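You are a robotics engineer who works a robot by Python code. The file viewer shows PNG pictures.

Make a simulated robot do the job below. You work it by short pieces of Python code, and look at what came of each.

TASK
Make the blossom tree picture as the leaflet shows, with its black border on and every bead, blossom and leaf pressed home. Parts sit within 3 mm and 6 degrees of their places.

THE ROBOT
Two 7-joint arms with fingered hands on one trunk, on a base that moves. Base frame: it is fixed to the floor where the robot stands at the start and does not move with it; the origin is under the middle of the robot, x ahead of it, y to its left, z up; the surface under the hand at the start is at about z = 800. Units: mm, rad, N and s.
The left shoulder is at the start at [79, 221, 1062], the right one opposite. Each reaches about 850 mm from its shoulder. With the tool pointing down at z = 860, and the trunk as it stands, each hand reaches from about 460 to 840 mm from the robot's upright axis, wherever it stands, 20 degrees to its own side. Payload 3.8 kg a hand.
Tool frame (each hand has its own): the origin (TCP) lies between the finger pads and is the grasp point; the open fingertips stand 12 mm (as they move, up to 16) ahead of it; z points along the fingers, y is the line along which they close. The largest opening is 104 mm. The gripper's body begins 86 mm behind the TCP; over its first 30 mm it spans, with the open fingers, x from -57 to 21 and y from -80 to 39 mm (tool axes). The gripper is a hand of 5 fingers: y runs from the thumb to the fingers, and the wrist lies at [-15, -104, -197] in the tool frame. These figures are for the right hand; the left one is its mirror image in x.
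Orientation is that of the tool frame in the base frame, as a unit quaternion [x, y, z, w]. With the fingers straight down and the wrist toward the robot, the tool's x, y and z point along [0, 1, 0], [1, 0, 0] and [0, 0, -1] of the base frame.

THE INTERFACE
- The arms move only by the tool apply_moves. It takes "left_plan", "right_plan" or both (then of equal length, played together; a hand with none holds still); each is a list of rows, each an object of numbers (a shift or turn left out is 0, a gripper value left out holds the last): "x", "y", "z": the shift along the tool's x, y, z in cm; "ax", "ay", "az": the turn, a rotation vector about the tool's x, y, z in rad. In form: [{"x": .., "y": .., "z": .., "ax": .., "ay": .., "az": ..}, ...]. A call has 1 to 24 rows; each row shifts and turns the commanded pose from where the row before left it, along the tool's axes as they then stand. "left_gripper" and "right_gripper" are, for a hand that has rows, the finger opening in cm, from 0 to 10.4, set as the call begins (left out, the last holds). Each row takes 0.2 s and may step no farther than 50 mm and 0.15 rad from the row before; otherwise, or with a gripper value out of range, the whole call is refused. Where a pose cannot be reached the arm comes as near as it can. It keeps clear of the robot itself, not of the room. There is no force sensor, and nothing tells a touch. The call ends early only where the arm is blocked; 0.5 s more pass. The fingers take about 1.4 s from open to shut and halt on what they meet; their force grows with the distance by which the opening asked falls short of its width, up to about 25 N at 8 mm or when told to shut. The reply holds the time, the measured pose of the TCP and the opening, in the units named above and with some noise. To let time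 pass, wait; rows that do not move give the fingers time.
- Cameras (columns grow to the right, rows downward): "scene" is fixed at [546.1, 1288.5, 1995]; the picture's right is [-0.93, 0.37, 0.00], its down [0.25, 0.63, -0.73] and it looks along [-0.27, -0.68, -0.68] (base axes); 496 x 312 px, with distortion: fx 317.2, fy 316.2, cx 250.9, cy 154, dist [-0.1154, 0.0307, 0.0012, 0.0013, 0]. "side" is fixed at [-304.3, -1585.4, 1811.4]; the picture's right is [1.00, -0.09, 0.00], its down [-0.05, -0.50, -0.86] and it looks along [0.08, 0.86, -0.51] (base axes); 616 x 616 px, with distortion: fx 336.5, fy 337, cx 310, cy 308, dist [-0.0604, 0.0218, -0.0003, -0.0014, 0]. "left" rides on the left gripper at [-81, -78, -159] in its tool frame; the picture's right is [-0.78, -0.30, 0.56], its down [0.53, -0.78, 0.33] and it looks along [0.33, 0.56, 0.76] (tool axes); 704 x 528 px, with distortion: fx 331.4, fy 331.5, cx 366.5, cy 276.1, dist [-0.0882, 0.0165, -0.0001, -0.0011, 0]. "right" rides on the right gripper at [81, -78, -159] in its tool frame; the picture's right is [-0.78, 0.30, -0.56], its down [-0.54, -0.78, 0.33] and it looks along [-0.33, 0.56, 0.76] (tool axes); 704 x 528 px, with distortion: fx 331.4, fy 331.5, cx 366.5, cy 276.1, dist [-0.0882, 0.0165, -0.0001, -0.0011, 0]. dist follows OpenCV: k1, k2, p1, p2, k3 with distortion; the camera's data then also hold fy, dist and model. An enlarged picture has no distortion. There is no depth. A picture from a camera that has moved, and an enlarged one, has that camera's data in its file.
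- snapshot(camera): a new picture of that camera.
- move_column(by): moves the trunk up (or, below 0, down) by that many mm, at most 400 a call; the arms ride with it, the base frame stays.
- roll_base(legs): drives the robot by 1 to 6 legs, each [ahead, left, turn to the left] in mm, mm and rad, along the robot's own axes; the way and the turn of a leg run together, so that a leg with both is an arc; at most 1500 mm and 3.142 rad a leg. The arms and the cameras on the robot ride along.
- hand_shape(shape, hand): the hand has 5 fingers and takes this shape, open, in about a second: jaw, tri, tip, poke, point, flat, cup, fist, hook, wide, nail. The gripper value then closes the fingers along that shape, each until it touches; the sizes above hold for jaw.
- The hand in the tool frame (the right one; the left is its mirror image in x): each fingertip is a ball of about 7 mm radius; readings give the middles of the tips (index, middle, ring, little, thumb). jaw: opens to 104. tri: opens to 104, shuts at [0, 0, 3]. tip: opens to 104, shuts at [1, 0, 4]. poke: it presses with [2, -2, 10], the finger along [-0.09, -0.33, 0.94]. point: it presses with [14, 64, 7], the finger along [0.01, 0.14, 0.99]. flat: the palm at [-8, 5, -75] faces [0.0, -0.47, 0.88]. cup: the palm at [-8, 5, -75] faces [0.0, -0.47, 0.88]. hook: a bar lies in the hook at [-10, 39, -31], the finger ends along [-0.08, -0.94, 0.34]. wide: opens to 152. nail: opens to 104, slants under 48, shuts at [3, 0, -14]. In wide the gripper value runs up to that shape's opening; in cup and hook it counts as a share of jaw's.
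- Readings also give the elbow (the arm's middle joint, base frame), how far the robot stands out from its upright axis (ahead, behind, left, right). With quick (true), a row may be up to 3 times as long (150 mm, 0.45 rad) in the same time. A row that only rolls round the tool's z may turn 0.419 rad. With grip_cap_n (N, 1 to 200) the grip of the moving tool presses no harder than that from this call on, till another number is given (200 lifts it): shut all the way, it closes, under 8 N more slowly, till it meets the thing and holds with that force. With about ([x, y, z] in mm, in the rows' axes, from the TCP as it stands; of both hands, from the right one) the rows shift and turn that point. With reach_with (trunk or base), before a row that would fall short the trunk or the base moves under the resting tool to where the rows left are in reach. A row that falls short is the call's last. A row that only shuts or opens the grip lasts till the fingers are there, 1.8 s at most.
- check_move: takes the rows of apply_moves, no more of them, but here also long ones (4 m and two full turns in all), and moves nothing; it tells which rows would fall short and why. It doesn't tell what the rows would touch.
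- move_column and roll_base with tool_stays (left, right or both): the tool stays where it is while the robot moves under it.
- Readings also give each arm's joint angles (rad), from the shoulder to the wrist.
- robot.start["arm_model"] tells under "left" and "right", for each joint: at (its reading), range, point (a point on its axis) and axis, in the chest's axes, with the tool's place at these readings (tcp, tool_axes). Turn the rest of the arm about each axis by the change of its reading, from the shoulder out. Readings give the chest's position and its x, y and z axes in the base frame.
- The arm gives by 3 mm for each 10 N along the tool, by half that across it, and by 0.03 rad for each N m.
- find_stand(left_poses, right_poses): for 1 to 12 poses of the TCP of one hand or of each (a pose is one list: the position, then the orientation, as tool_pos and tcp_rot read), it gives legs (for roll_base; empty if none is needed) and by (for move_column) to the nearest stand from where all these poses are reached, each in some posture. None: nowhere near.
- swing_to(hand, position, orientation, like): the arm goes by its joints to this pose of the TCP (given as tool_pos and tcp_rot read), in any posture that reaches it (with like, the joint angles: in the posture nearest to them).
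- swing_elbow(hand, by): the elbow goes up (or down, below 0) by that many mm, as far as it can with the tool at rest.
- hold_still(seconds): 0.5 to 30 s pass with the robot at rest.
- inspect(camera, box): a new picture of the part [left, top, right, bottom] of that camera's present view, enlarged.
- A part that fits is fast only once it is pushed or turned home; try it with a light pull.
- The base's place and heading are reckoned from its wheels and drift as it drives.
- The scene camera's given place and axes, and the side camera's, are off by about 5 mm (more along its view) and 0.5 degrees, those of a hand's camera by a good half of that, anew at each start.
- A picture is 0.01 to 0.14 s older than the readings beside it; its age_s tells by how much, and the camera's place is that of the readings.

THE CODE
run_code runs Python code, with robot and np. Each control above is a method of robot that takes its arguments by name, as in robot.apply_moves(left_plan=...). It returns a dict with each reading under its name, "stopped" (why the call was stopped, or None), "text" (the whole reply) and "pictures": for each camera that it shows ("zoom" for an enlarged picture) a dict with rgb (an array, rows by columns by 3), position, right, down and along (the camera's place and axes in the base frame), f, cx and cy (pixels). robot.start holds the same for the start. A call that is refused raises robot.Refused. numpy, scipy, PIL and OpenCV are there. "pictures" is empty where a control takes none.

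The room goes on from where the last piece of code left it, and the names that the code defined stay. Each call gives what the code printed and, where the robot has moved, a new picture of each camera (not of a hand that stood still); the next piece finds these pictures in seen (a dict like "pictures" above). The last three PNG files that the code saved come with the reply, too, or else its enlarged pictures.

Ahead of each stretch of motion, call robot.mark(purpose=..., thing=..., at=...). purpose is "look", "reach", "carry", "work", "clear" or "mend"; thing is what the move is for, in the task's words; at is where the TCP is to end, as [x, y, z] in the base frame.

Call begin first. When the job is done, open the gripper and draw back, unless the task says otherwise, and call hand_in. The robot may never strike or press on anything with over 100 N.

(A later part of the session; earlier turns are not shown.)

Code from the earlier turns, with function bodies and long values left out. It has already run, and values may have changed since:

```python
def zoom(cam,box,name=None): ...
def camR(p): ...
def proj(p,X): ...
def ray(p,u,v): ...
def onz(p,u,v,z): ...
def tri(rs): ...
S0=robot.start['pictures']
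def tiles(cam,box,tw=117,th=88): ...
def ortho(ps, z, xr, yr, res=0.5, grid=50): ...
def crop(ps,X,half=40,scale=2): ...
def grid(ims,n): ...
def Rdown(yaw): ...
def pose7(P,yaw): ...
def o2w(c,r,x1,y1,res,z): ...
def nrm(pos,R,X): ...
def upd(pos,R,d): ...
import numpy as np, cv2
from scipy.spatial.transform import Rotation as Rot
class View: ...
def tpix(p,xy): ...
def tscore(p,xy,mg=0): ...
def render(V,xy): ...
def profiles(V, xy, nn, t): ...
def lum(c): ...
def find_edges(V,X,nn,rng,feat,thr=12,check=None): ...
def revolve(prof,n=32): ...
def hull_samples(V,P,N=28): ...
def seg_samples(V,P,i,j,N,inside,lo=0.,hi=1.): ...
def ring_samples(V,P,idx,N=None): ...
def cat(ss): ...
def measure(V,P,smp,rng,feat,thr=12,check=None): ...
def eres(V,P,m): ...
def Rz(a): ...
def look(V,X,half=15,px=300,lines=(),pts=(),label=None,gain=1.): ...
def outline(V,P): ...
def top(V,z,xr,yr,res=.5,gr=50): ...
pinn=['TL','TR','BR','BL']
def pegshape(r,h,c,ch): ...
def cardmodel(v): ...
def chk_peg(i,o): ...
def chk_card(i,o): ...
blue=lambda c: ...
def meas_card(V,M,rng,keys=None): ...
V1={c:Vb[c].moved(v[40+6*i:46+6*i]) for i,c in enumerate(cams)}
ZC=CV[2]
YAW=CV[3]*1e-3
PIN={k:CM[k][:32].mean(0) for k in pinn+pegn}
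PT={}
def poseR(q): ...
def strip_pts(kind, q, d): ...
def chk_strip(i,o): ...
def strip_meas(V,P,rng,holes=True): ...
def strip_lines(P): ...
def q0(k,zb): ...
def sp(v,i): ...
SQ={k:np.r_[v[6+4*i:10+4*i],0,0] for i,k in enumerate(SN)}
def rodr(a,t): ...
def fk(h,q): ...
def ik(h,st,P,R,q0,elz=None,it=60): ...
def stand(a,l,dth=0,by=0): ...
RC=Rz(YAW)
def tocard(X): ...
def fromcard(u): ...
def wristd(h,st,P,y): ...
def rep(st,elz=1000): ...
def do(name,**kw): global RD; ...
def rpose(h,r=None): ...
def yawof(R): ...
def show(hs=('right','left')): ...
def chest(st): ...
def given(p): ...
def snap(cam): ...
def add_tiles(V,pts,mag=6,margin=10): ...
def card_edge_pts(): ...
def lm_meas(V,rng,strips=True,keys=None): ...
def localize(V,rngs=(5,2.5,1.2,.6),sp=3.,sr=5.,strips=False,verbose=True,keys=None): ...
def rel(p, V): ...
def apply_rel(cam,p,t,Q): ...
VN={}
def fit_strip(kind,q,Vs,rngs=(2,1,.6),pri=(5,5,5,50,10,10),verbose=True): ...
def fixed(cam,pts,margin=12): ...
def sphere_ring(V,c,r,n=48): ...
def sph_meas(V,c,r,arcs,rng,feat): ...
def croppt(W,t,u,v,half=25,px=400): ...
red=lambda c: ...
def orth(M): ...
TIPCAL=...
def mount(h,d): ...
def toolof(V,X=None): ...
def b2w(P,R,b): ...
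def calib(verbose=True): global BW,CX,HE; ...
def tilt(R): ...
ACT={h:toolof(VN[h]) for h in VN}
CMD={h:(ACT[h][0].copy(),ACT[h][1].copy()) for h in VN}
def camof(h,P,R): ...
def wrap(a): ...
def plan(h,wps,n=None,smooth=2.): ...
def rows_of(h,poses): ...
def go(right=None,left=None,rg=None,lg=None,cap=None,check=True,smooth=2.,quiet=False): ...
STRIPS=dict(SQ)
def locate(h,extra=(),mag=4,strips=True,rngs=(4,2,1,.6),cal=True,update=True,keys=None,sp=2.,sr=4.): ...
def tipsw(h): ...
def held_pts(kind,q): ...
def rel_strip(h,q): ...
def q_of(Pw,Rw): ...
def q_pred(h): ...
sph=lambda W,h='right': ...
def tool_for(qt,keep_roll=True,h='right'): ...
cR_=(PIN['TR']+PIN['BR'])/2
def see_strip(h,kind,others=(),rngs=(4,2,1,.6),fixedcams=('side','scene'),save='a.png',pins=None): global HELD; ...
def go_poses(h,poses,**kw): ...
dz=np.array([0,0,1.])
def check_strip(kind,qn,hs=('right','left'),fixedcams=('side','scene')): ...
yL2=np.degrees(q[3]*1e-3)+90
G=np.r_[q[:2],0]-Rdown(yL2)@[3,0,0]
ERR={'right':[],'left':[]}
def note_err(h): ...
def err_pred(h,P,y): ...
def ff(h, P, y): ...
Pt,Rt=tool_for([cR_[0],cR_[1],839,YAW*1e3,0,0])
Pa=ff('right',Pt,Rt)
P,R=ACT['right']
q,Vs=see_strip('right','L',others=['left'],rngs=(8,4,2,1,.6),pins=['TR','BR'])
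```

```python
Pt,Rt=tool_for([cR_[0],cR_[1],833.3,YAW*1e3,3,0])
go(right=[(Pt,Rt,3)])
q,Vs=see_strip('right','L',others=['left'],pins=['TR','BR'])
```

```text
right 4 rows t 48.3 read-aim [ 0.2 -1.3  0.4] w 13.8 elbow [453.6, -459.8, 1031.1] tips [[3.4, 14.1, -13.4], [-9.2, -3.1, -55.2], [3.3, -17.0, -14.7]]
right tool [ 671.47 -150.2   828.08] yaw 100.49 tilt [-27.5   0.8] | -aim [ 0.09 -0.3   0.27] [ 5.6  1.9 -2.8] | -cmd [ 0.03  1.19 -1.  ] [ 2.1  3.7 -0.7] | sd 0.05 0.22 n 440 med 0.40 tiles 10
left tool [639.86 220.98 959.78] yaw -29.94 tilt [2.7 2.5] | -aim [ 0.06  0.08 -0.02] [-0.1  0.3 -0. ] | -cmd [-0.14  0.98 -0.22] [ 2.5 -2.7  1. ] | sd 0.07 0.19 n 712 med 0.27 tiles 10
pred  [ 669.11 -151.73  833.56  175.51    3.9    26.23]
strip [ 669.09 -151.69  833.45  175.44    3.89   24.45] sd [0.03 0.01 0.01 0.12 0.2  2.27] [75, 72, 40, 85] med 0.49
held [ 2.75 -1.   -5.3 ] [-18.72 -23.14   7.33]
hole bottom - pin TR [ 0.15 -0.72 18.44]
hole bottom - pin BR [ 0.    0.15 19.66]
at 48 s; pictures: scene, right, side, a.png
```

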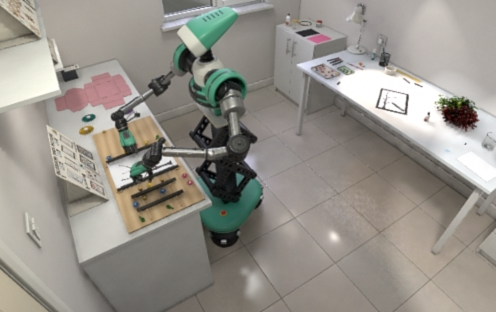

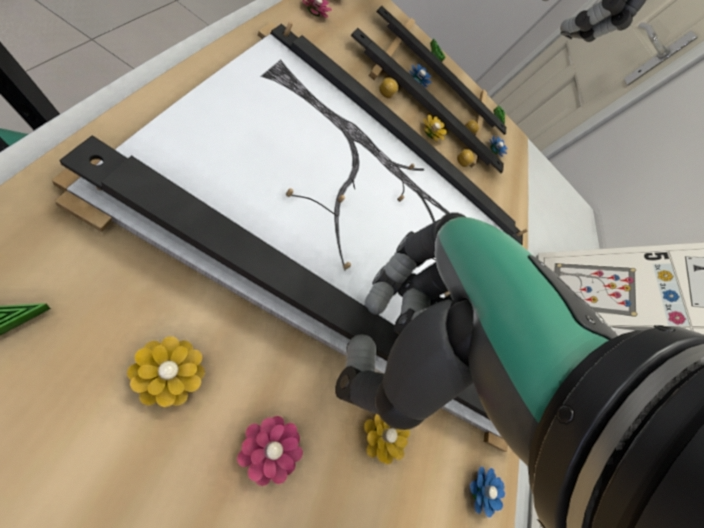

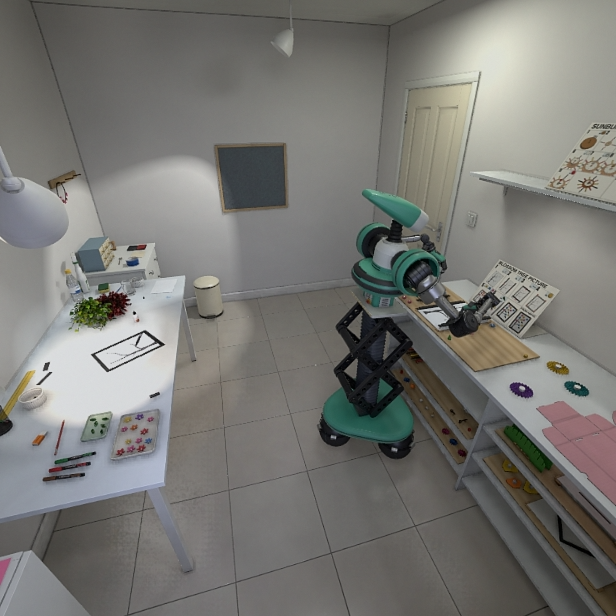

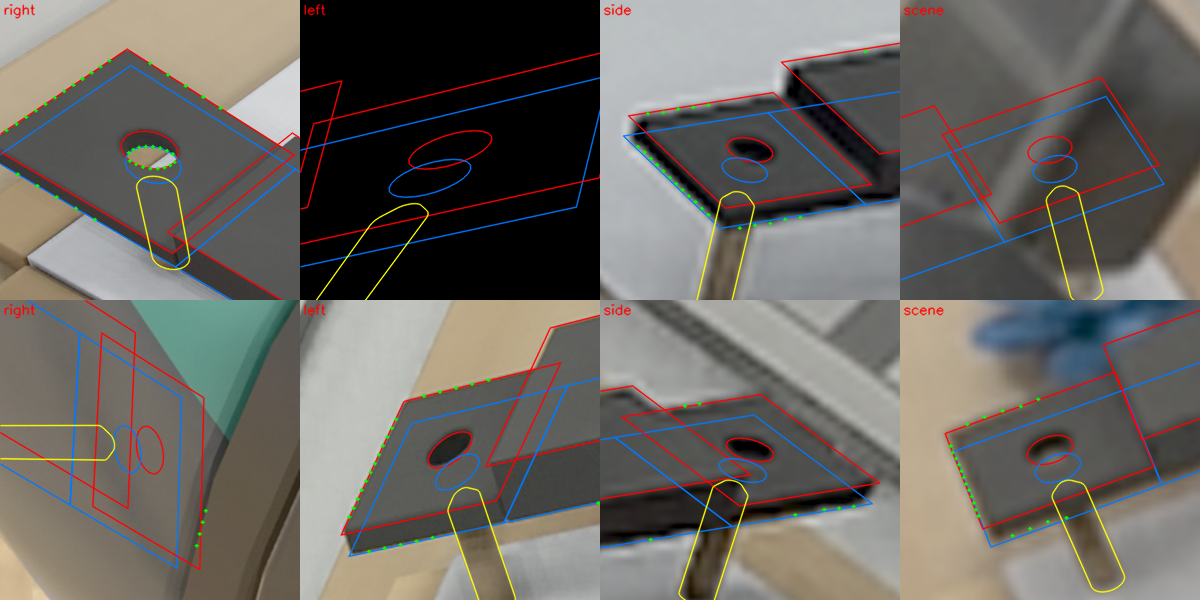

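```python
Pt,Rt=tool_for([cR_[0],cR_[1],832,YAW*1e3,2,0])
go_poses('right',[(Pt,Rt),(Pt-1.7*dz,Rt),(Pt-4*dz,Rt),(Pt-7*dz,Rt)])
q,Vs=see_strip('right','L',others=['left'],pins=['TR','BR'])
```

```text
right 4 rows t 49.4 read-aim [0.3 0.1 0.8] w 13.8 tips [[3.4, 14.1, -13.4], [-9.2, -3.1, -55.2], [3.3, -17.0, -14.7]]
right tool [ 671.27 -149.96  819.06] yaw 100.49 tilt [-23.5 -10.4] | -aim [-0.13 -0.02 -0.57] [-5.8 -1.1 -2.8] | -cmd [-0.13  1.19 -1.57] [-3.7  2.6 -3.4] | sd 0.05 0.21 n 472 med 0.50 tiles 10
left tool [639.84 220.91 959.83] yaw -29.94 tilt [2.9 2.8] | -aim [-0.02 -0.07  0.05] [ 0.3 -0.2  0.1] | -cmd [-0.16  0.91 -0.17] [ 2.8 -2.9  1.1] | sd 0.08 0.25 n 672 med 0.28 tiles 10
pred  [ 668.87 -151.39  824.43  175.53    1.93   12.68]
strip [ 668.96 -151.44  824.63  175.37    1.56   26.17] sd [0.03 0.02 0.02 0.24 0.27 3.84] [60, 45, 38, 49] med 0.62
held [ 2.68 -1.06 -5.5 ] [-32.21 -23.56   7.32]
hole bottom - pin TR [ 0.03 -0.48  9.99]
hole bottom - pin BR [-0.13  0.42 10.48]
at 49 s; pictures: scene, right, side, a.png
```

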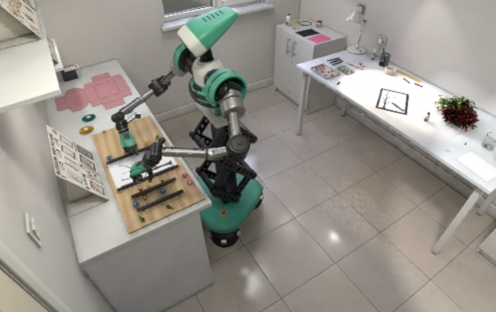

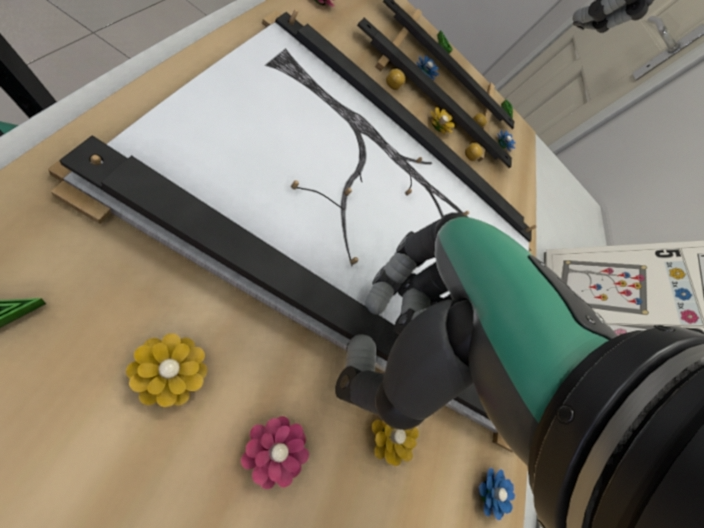

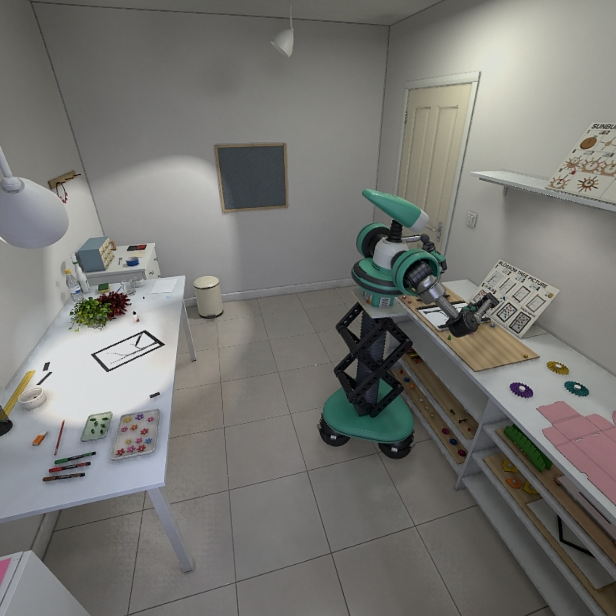

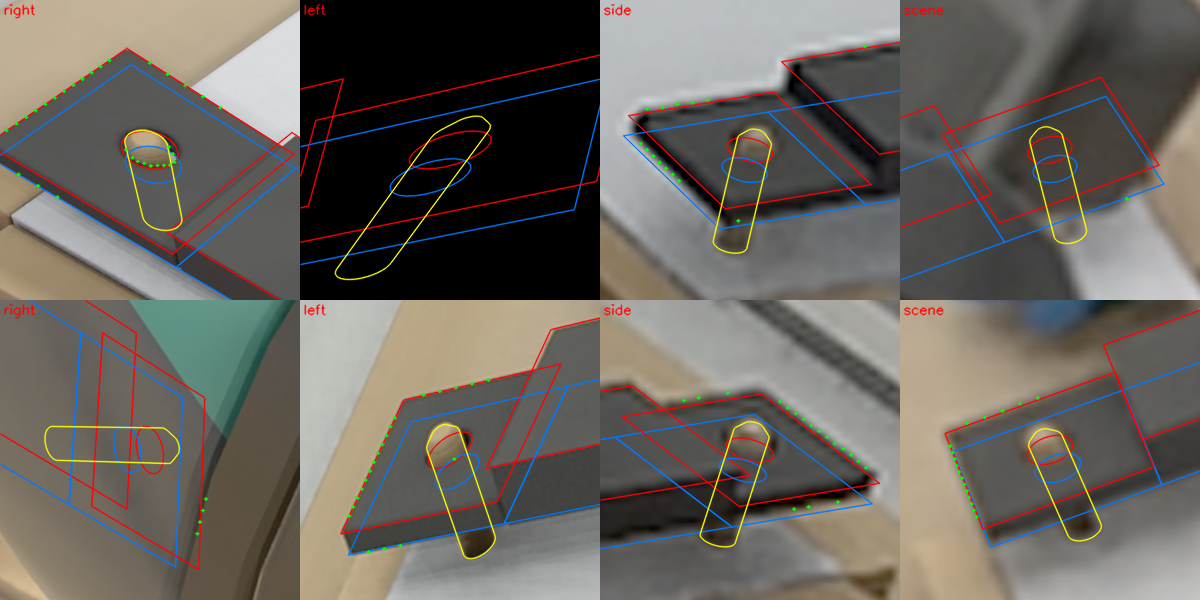

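```python
Pt,Rt=tool_for([cR_[0],cR_[1],ZC+0.6,YAW*1e3,1,0])
go(right=[(Pt,Rt,4)])
robot.mark(purpose='clear',thing='second long border strip',at=[730,-370,950])
go(right=[],rg=26)
locate('right',cal=False)
q=check_strip('L',np.r_[cR_,YAW*1e3,0,0])
```

```text
right 5 rows t 50.6 read-aim [0.2 0.8 1.8] w 13.8 elbow [454.7, -454.7, 1025.6] tips [[3.4, 14.1, -13.4], [-9.2, -3.1, -55.2], [3.3, -17.0, -14.7]]
right 1 rows t 52.0 read-aim [0.3 0.6 1.9] w 25.6 elbow [454.7, -454.7, 1025.6] tips [[1.8, 19.8, -12.7], [-8.7, -4.3, -48.0], [1.9, -20.1, -14.9]]
right tool [ 671.17 -150.05  809.67] yaw 100.99 tilt [-19.8  -2.2] | -aim [-0.15 -0.16  0.24] [ 2.5 -4.2  5.9] | -cmd [-0.3   0.99 -1.33] [-1.3 -1.7  2.4] | sd 0.05 0.20 n 460 med 0.54 tiles 7
strip [ 668.82 -151.34  814.76  177.95    1.07    5.42] sd [0.04 0.02 0.02 0.24 0.34 3.54] [63, 23, 50, 84] med 0.40
hole bottom - pin TR [-0.18  0.02  0.2 ]
hole bottom - pin BR [-0.2   0.12  0.53]
at 52 s; pictures: scene, right, side, a.png
```

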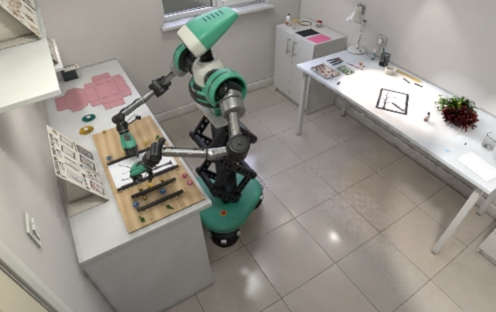

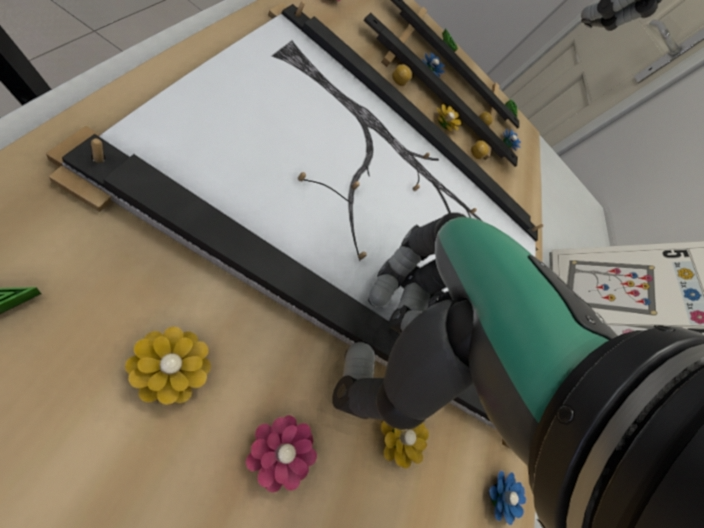

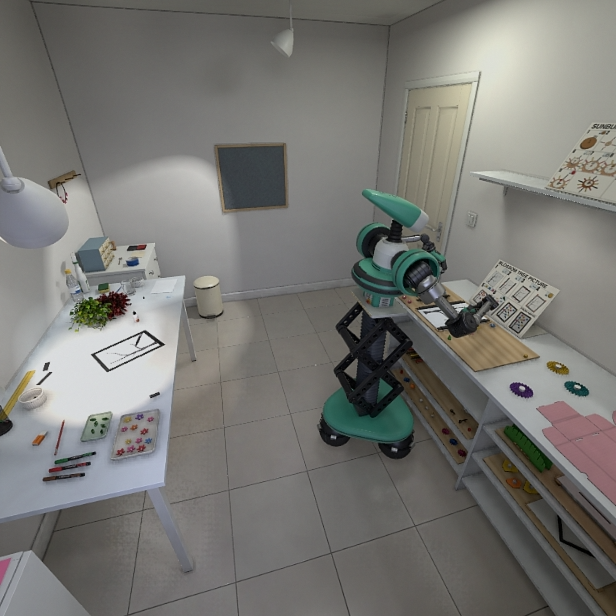

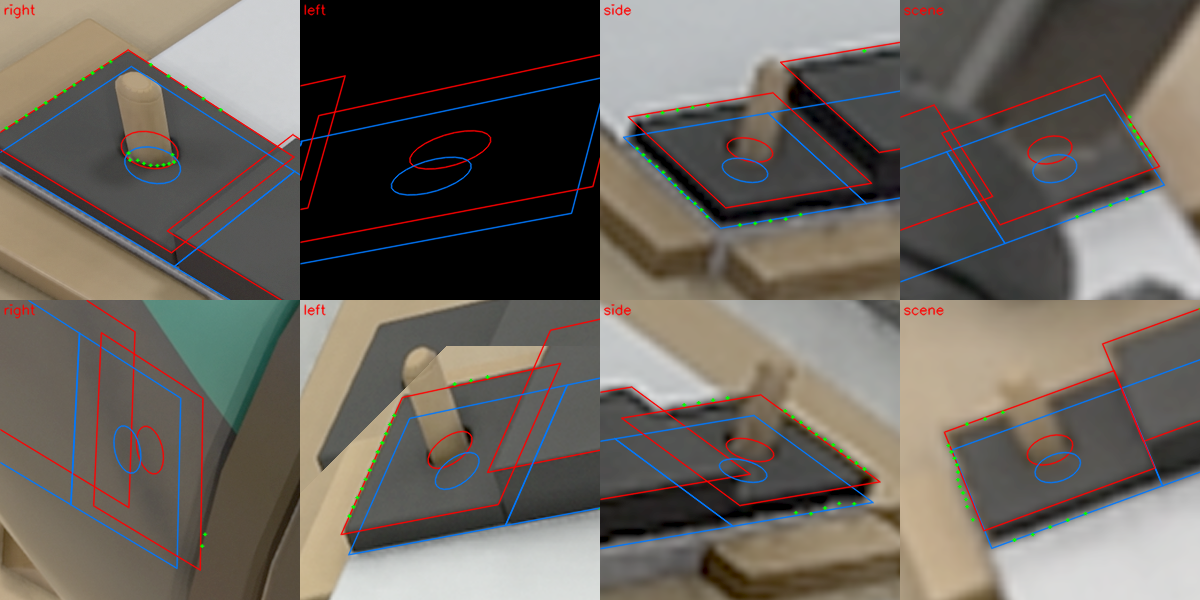

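```python
STRIPS['L2']=np.r_[q[:4],0,0]
W=camof('right',np.array([750,-380,950.]),Rdown(65));print({k:tpix(S0['right'],W.n(PIN[k]+[0,0,18])).round(0) for k in pinn})
note_err('left')
do('hand_shape',shape='nail',hand='left')
q=SQ['S1'];yS=np.degrees(q[3]*1e-3)-90
G=np.r_[q[:2],0]-Rdown(yS)@[-3,0,0];G[2]=810.6
robot.mark(purpose='reach',thing='first short border strip',at=[float(a) for a in G.round(0)])
P,R=ACT['right']
go(right=[(np.r_[P[:2],850],yawof(R),14),((750,-380,950),65,35)],left=[(np.r_[G[:2],870],yS,18),(G+[0,0,18],yS,12)],lg=26)
Vl=locate('left',held_pts('S',q)+tipsw('left')[::2]);Vr=locate('right',tipsw('left')[::2]);note_err('left');note_err('right')
Vs1=fixed('side',tipsw('left')[::2]);Vc1=fixed('scene',tipsw('left')[::2])
ims=[look(W,t,16,300,sph(W,'left'),label=W.cam,gain=1.8) for t in tipsw('left')[::2] for W in (Vl,Vr,Vs1,Vc1)]
grid(ims,4).save('a.png')
```

```text
{'TL': array([321.,  39.]), 'TR': array([348., 156.]), 'BR': array([18., 86.]), 'BL': array([ 44., -80.])}
right 13 rows t 56.1 read-aim [-0.4 -0.8  1.7] w 25.6 elbow [410.8, -583.7, 1103.6] tips [[1.8, 19.8, -12.7], [-9.0, -3.2, -47.1], [1.9, -20.1, -14.9]]
left 13 rows t 56.1 read-aim [ 1.2 -2.7  1. ] w 26.3 elbow [287.1, 283.7, 1055.9] tips [[-1.7, 19.9, -13.9], [8.1, -4.4, -46.9], [-3.2, -21.0, -15.1]]
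left tool [619.46 146.08 827.13] yaw -79.85 tilt [0.4 0.8] | -aim [ 0.86 -0.64 -1.47] [ 0.8 -0.4 -1.3] | -cmd [ 1.17  0.62 -1.91] [ 3.7 -3.3 -0.1] | sd 0.05 0.20 n 566 med 0.50 tiles 12
right tool [ 750.53 -381.76  950.55] yaw 64.74 tilt [-6.  -0.7] | -aim [ 0.53 -1.76  0.55] [-0.7  6.  -4.5] | -cmd [ 0.55 -0.4  -0.35] [-2.   4.3 -2.1] | sd 0.13 0.25 n 495 med 0.31 tiles 5
at 56 s; pictures: scene, right, left, side, a.png
```

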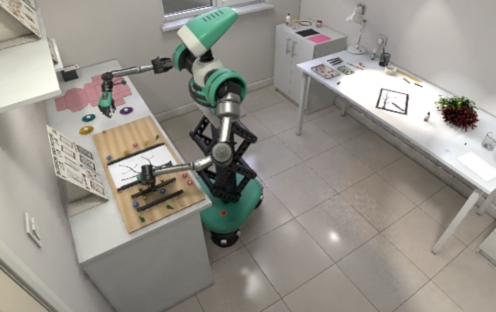

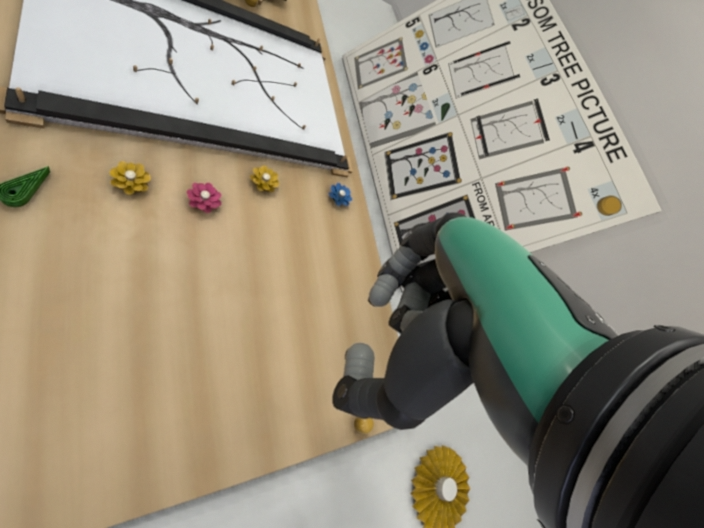

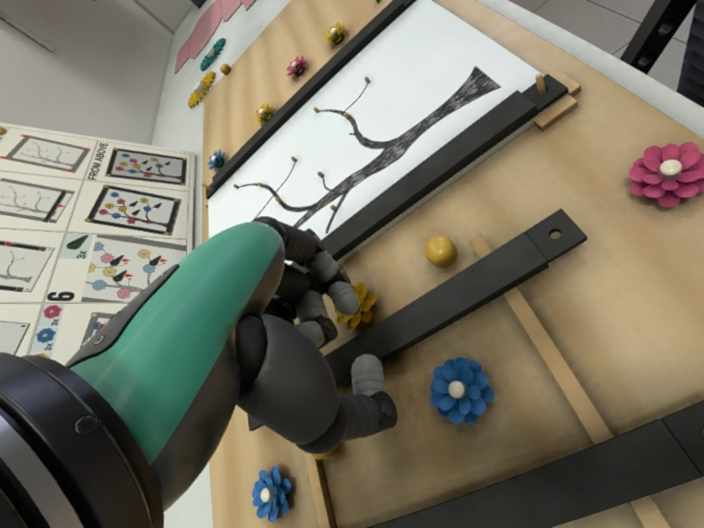

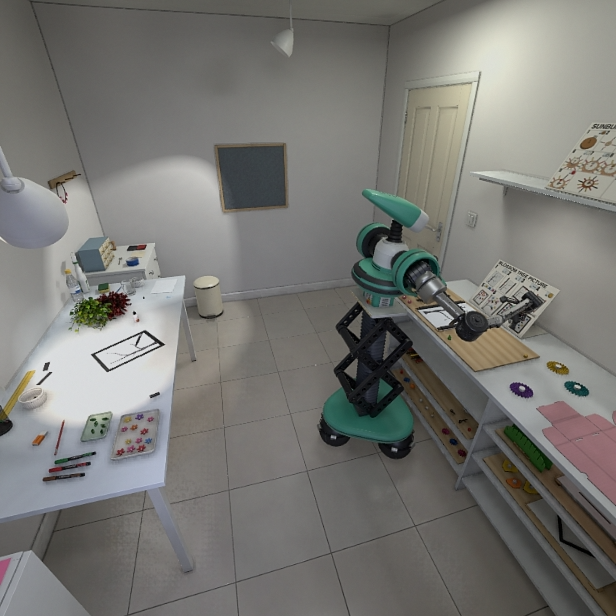

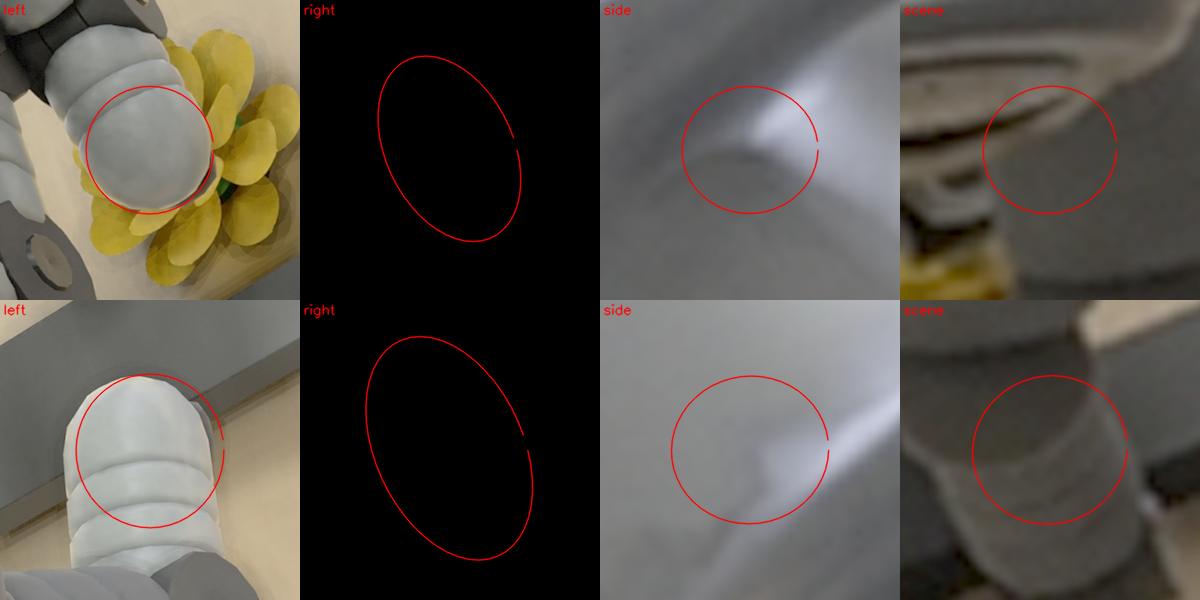

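```python
t_,M_=HE['left']
for t,off in (([-1.7,19.9,-13.9],(-.3,-.4)),([-3.2,-21,-15.1],(-1.2,.2)),([-8.8,24.7,3.8],(-.7,.4)),([8.1,24.1,4.3],(-1.7,.8))):
    TIPCAL.append(('left',M_@(np.array(t)-t_)+[off[0]+.3,off[1],0],np.array(t)))
old={h:ACT[h] for h in ACT};calib()
for h in ACT:
    ACT[h]=toolof(VN[h]);print(h,ACT[h][0]-old[h][0],Rot.from_matrix(ACT[h][1]@old[h][1].T).as_rotvec()*1e3)
    CMD[h]=(CMD[h][0]+ACT[h][0]-old[h][0],ACT[h][1]@old[h][1].T@CMD[h][1])
q1,_=fit_strip('S',SQ['S1'],[Vl,V1['left'],V1['side'],V1['scene']],pri=(5,5,5,50,.1,.1));print(SQ['S1'])
print((PT['yL']-SQ['S1'][:3])@RC,(PT['bL2']-SQ['S1'][:3])@RC)
```

```text
HE [ 1.06 -7.36 -7.14  1.89 -2.35  2.11] [-1.56  1.23  1.89 -1.93 -0.28 -2.38] B [ 3.58  1.21 -2.26  1.05  3.04 -1.79 -7.41] rms 0.80 
sd [0.37 0.3  0.32 0.56 0.55 1.15 0.34 0.29 0.29 0.78 0.77 1.25 0.4  0.45 0.34 1.17 0.33 0.34 1.06]
right [-0.01  0.33  0.07] [0.34 0.09 0.48]
left [ 0.56 -0.11  0.23] [-0.79 -0.47 -0.21]
strip [615.62 146.21 815.84 178.47  -0.78  -0.  ] sd [0.01 0.01 0.02 0.15 0.29 0.1 ] [86, 163, 77, 98] med 0.47
[615.65 146.19 815.8  178.36   0.     0.  ]
[  8.45 -38.56   6.22] [-30.29  42.33   6.24]
at 56 s; pictures: none, as the robot has not moved
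```

```python
G=np.r_[q[:2],0]-Rdown(yS)@[-3,0.8,0];G[2]=810.8
go(left=[(G+[0,0,9],yS,4),(G,yS,4)])
go(left=[],lg=0,cap=5)
del STRIPS['S1'];HELD=rel_strip('left',SQ['S1'])
q,Vs=see_strip('left','S');print(np.array(tipsw('left')))
```

```text
left 7 rows t 57.9 read-aim [-0.4 -0.2  3.2] w 26.3 elbow [281.0, 284.7, 1055.6] tips [[-1.0, 19.1, -13.8], [8.1, -4.4, -46.9], [-3.2, -21.0, -15.1]]
left 1 rows t 59.0 read-aim [-0.3 -0.7  3.2] w 17.4 elbow [284.7, 281.3, 1050.6] tips [[-2.8, 15.5, -13.9], [8.9, -3.8, -48.9], [-3.6, -16.7, -16.2]]
left tool [617.91 147.34 812.76] yaw -79.91 tilt [ 3.2 -3.9] | -aim [-0.55 -0.16  1.96] [-3.9 -3.2 -2.2] | -cmd [0.67 0.52 0.05] [-0.2 -6.5 -2.3] | sd 0.06 0.22 n 497 med 0.40 tiles 8
pred  [615.08 146.05 817.76 176.15  -2.45  -4.39]
strip [615.49 147.38 815.79 177.6   -0.56 -15.68] sd [0.02 0.04 0.04 0.31 0.55 3.25] [90, 39, 97] med 0.58
held [-2.37 -0.45 -3.04] [-11.28  -1.87  -1.48]
hole bottom - pin TL [-63.42  77.39   5.91]
hole bottom - pin BL [33.01 94.92  5.79]
[[617.82 131.65 826.72]
 [625.85 152.84 861.66]
 [611.39 163.22 828.88]]
at 59 s; pictures: scene, left, side, a.png
```

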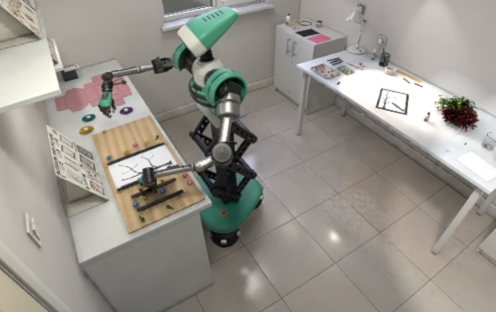

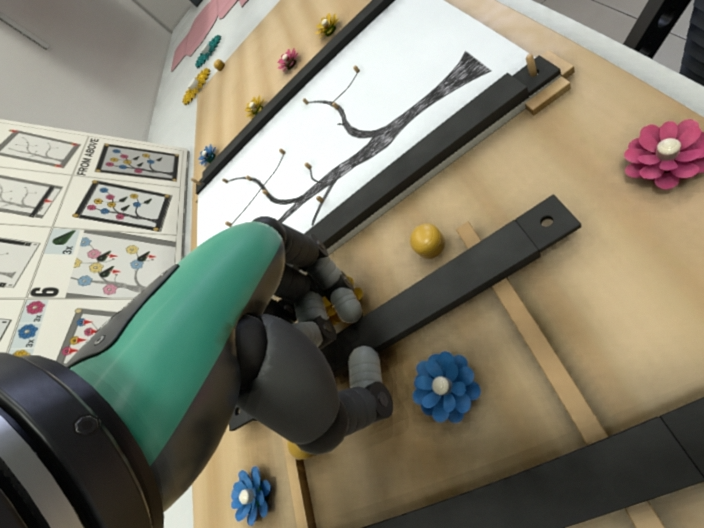

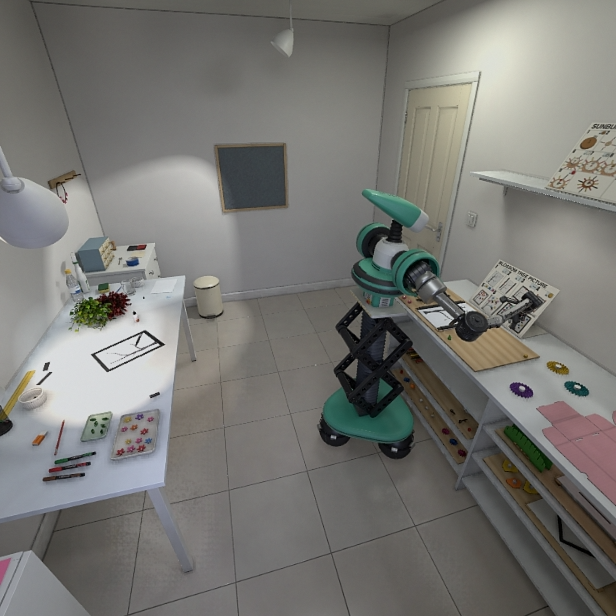

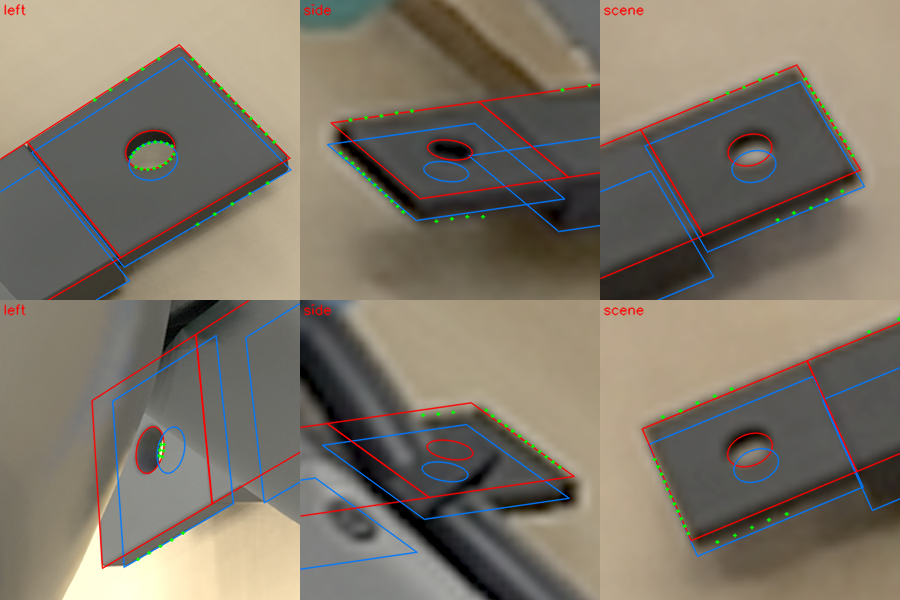

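```python
cT=(PIN['TL']+PIN['TR'])/2;cB=(PIN['BL']+PIN['BR'])/2
robot.mark(purpose='carry',thing='first short border strip',at=[float(a) for a in np.r_[cT[:2],825].round(0)])
P,R=ACT['left']
go(left=[(P+[0,0,13],R,6)])
q,Vs=see_strip('left','S');note_err('left')
```

```text
left 5 rows t 60.3 read-aim [ 0.6 -0.8 -2.4] w 15.5 elbow [284.6, 285.8, 1054.4] tips [[-2.8, 15.5, -13.9], [9.0, -3.0, -53.9], [-3.5, -15.7, -14.7]]
left tool [618.39 147.34 822.74] yaw -79.86 tilt [ 1.  -0.1] | -aim [ 0.48 -0.01 -3.02] [3.7 2.1 0.8] | -cmd [ 1.07  0.52 -2.97] [ 3.5 -4.3 -1.5] | sd 0.06 0.22 n 506 med 0.49 tiles 9
pred  [615.98 147.37 825.78 178.45   0.88 -11.61]
strip [616.32 147.45 824.66 186.76 -45.29  -3.54] sd [0.02 0.04 0.05 0.34 0.63 3.52] [97, 46, 122] med 0.47
held [-2.02 -0.47 -1.93] [-2.98 44.3  -9.76]
hole bottom - pin TL [-63.06  78.33  19.6 ]
hole bottom - pin BL [33.94 93.94  9.82]
at 60 s; pictures: scene, left, side, a.png
```

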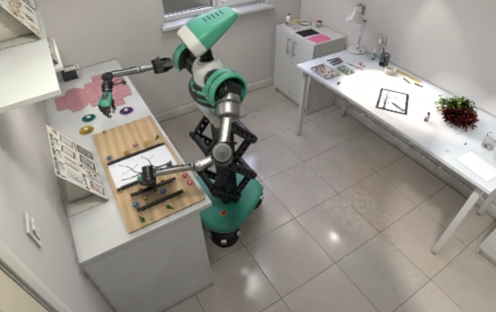

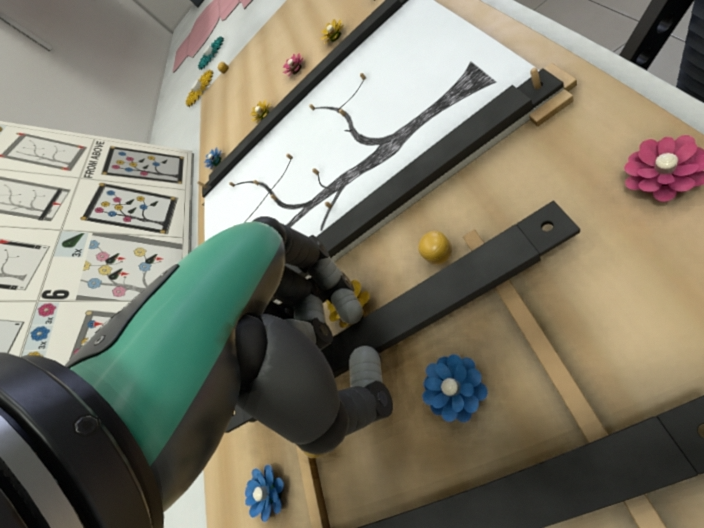

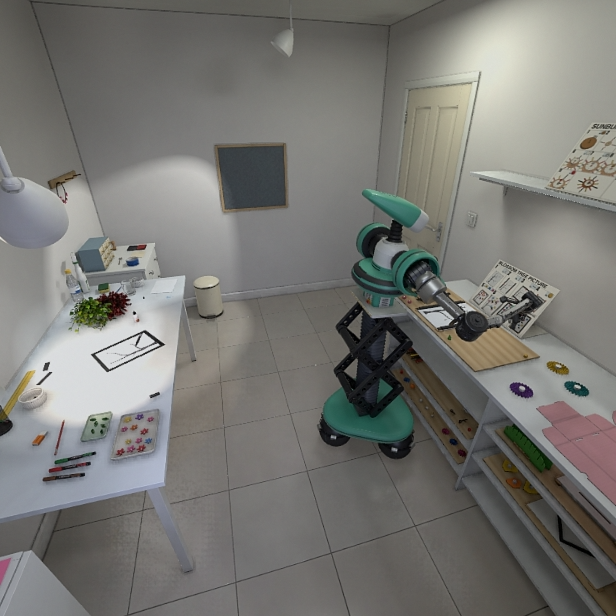

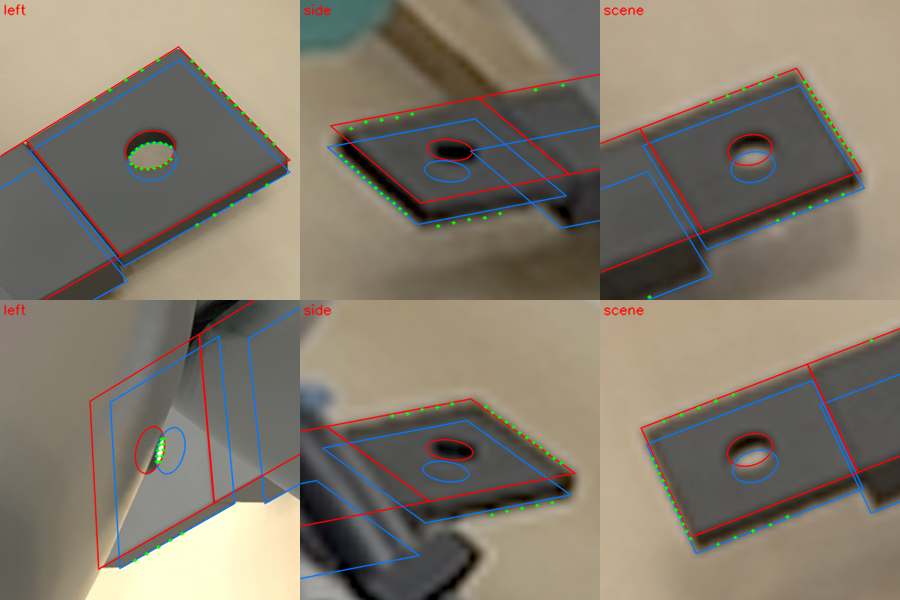

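```python
P,R=ACT['left']
go(left=[(np.r_[P[:2]+[4,-4],852],yawof(R)+4,10)])
q,Vs=see_strip('left','S')
```

```text
left 5 rows t 61.6 read-aim [ 0.4 -0.4  1.9] w 15.5 elbow [277.2, 291.7, 1062.1] tips [[-2.8, 15.5, -13.9], [9.0, -3.0, -53.9], [-3.5, -15.7, -14.7]]
left tool [621.51 143.63 853.45] yaw -75.72 tilt [-0.4 -5.3] | -aim [-0.88  0.29  1.45] [-5.3  0.4  2.5] | -cmd [ 0.06  0.7  -1.51] [-1.8 -3.9  1. ] | sd 0.07 0.22 n 515 med 0.50 tiles 11
pred  [619.44 143.6  855.38 259.33 -42.54  -8.21]
strip [619.74 143.69 855.62 253.97 -45.04  21.52] sd [0.03 0.07 0.07 0.6  0.99 4.24] [99, 28, 128] med 0.54
held [-1.7  -0.48 -2.17] [26.65 46.7  -4.59]
hole bottom - pin TL [-61.17  81.46  50.53]
hole bottom - pin BL [38.97 83.04 40.81]
at 62 s; pictures: scene, left, side, a.png
```

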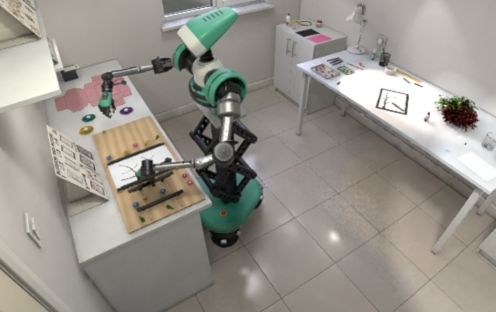

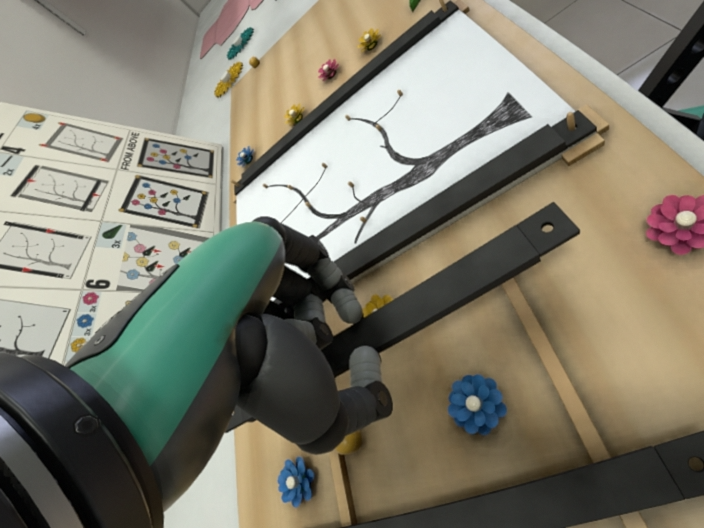

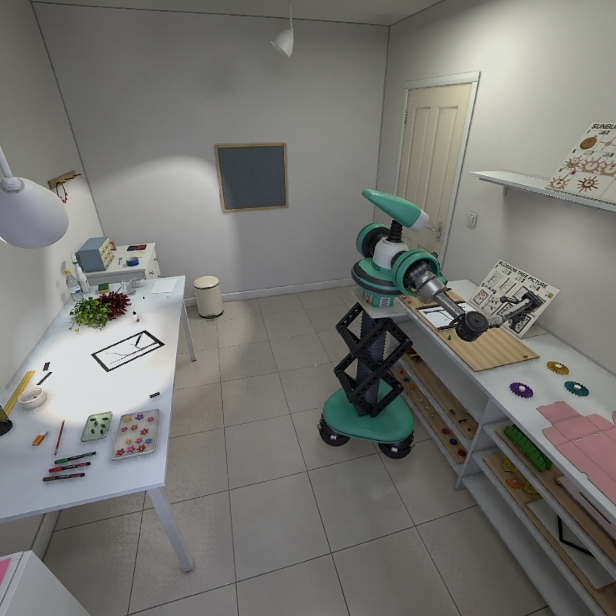

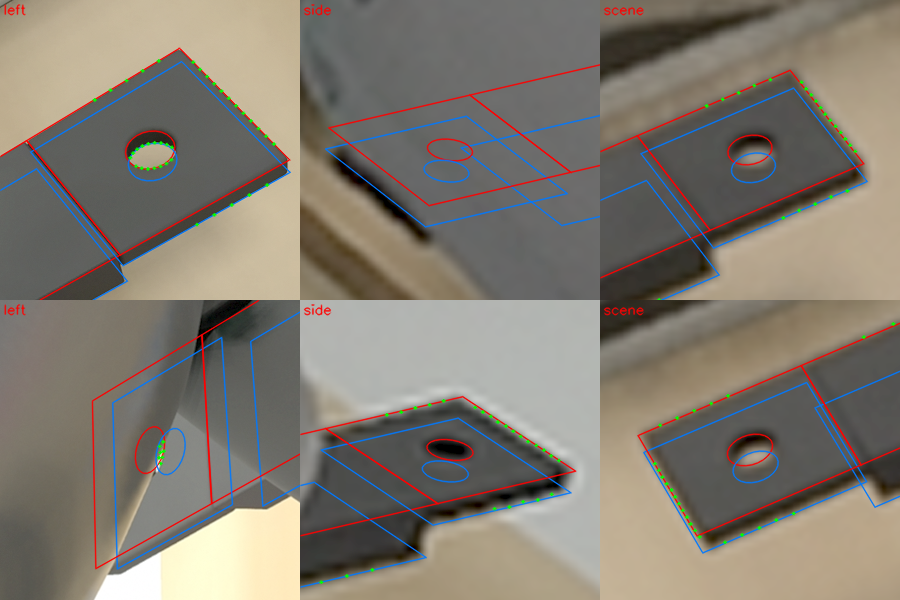

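```python
YS=YAW*1e3+np.pi/2*1e3
Pt,Rt=tool_for([cT[0],cT[1],832.5,YS,0,0]);print(Pt,yawof(Rt),tilt(Rt))
go(left=[(np.r_[Pt[:2],852],yawof(Rt),30),(Pt,Rt,9)],smooth=2.5)
q,Vs=see_strip('left','S',others=['right'],rngs=(6,3,2,1,.6),pins=['TL','TR']);note_err('left')
```

```text
[804.56 -15.55 830.26] 9.988287731602773 [  8.1 -46. ]
left 16 rows t 65.1 read-aim [ 1.2 -2.  -0.9] w 14.3 elbow [390.4, 122.6, 1033.3] tips [[-2.0, 14.0, -13.1], [9.0, -3.0, -53.9], [-1.5, -15.9, -14.5]]
left tool [805.67 -16.83 829.01] yaw 9.89 tilt [  8.1 -41.9] | -aim [ 1.11 -1.28 -1.25] [ 4.1 -0.1 -1.8] | -cmd [ 1.42 -0.44 -1.76] [ 2.3 -4.  -0.8] | sd 0.56 3.15 n 79 med 0.58 tiles 6
right tool [ 750.64 -381.25  950.32] yaw 64.85 tilt [-6.8 -1.5] | -aim [ 0.13  0.18 -0.31] [-1.1  0.7  1.4] | -cmd [ 0.68 -0.22 -0.66] [-3.1  5.  -0.7] | sd 0.14 0.28 n 429 med 0.32 tiles 7
pred  [ 805.47  -18.5   831.24 1747.33   -4.04   25.97]
strip [ 805.25  -18.57  830.12 1685.37  -33.67   33.32] sd [0.03 0.02 0.04 0.38 0.35 5.68] [50, 65, 45, 44] med 0.53
held [-1.68 -0.71 -1.05] [34.35 77.3  57.29]
hole bottom - pin TL [ 7.94 -0.6  23.81]
hole bottom - pin TR [-5.83 -2.37 16.54]
at 65 s; pictures: scene, left, side, a.png
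```

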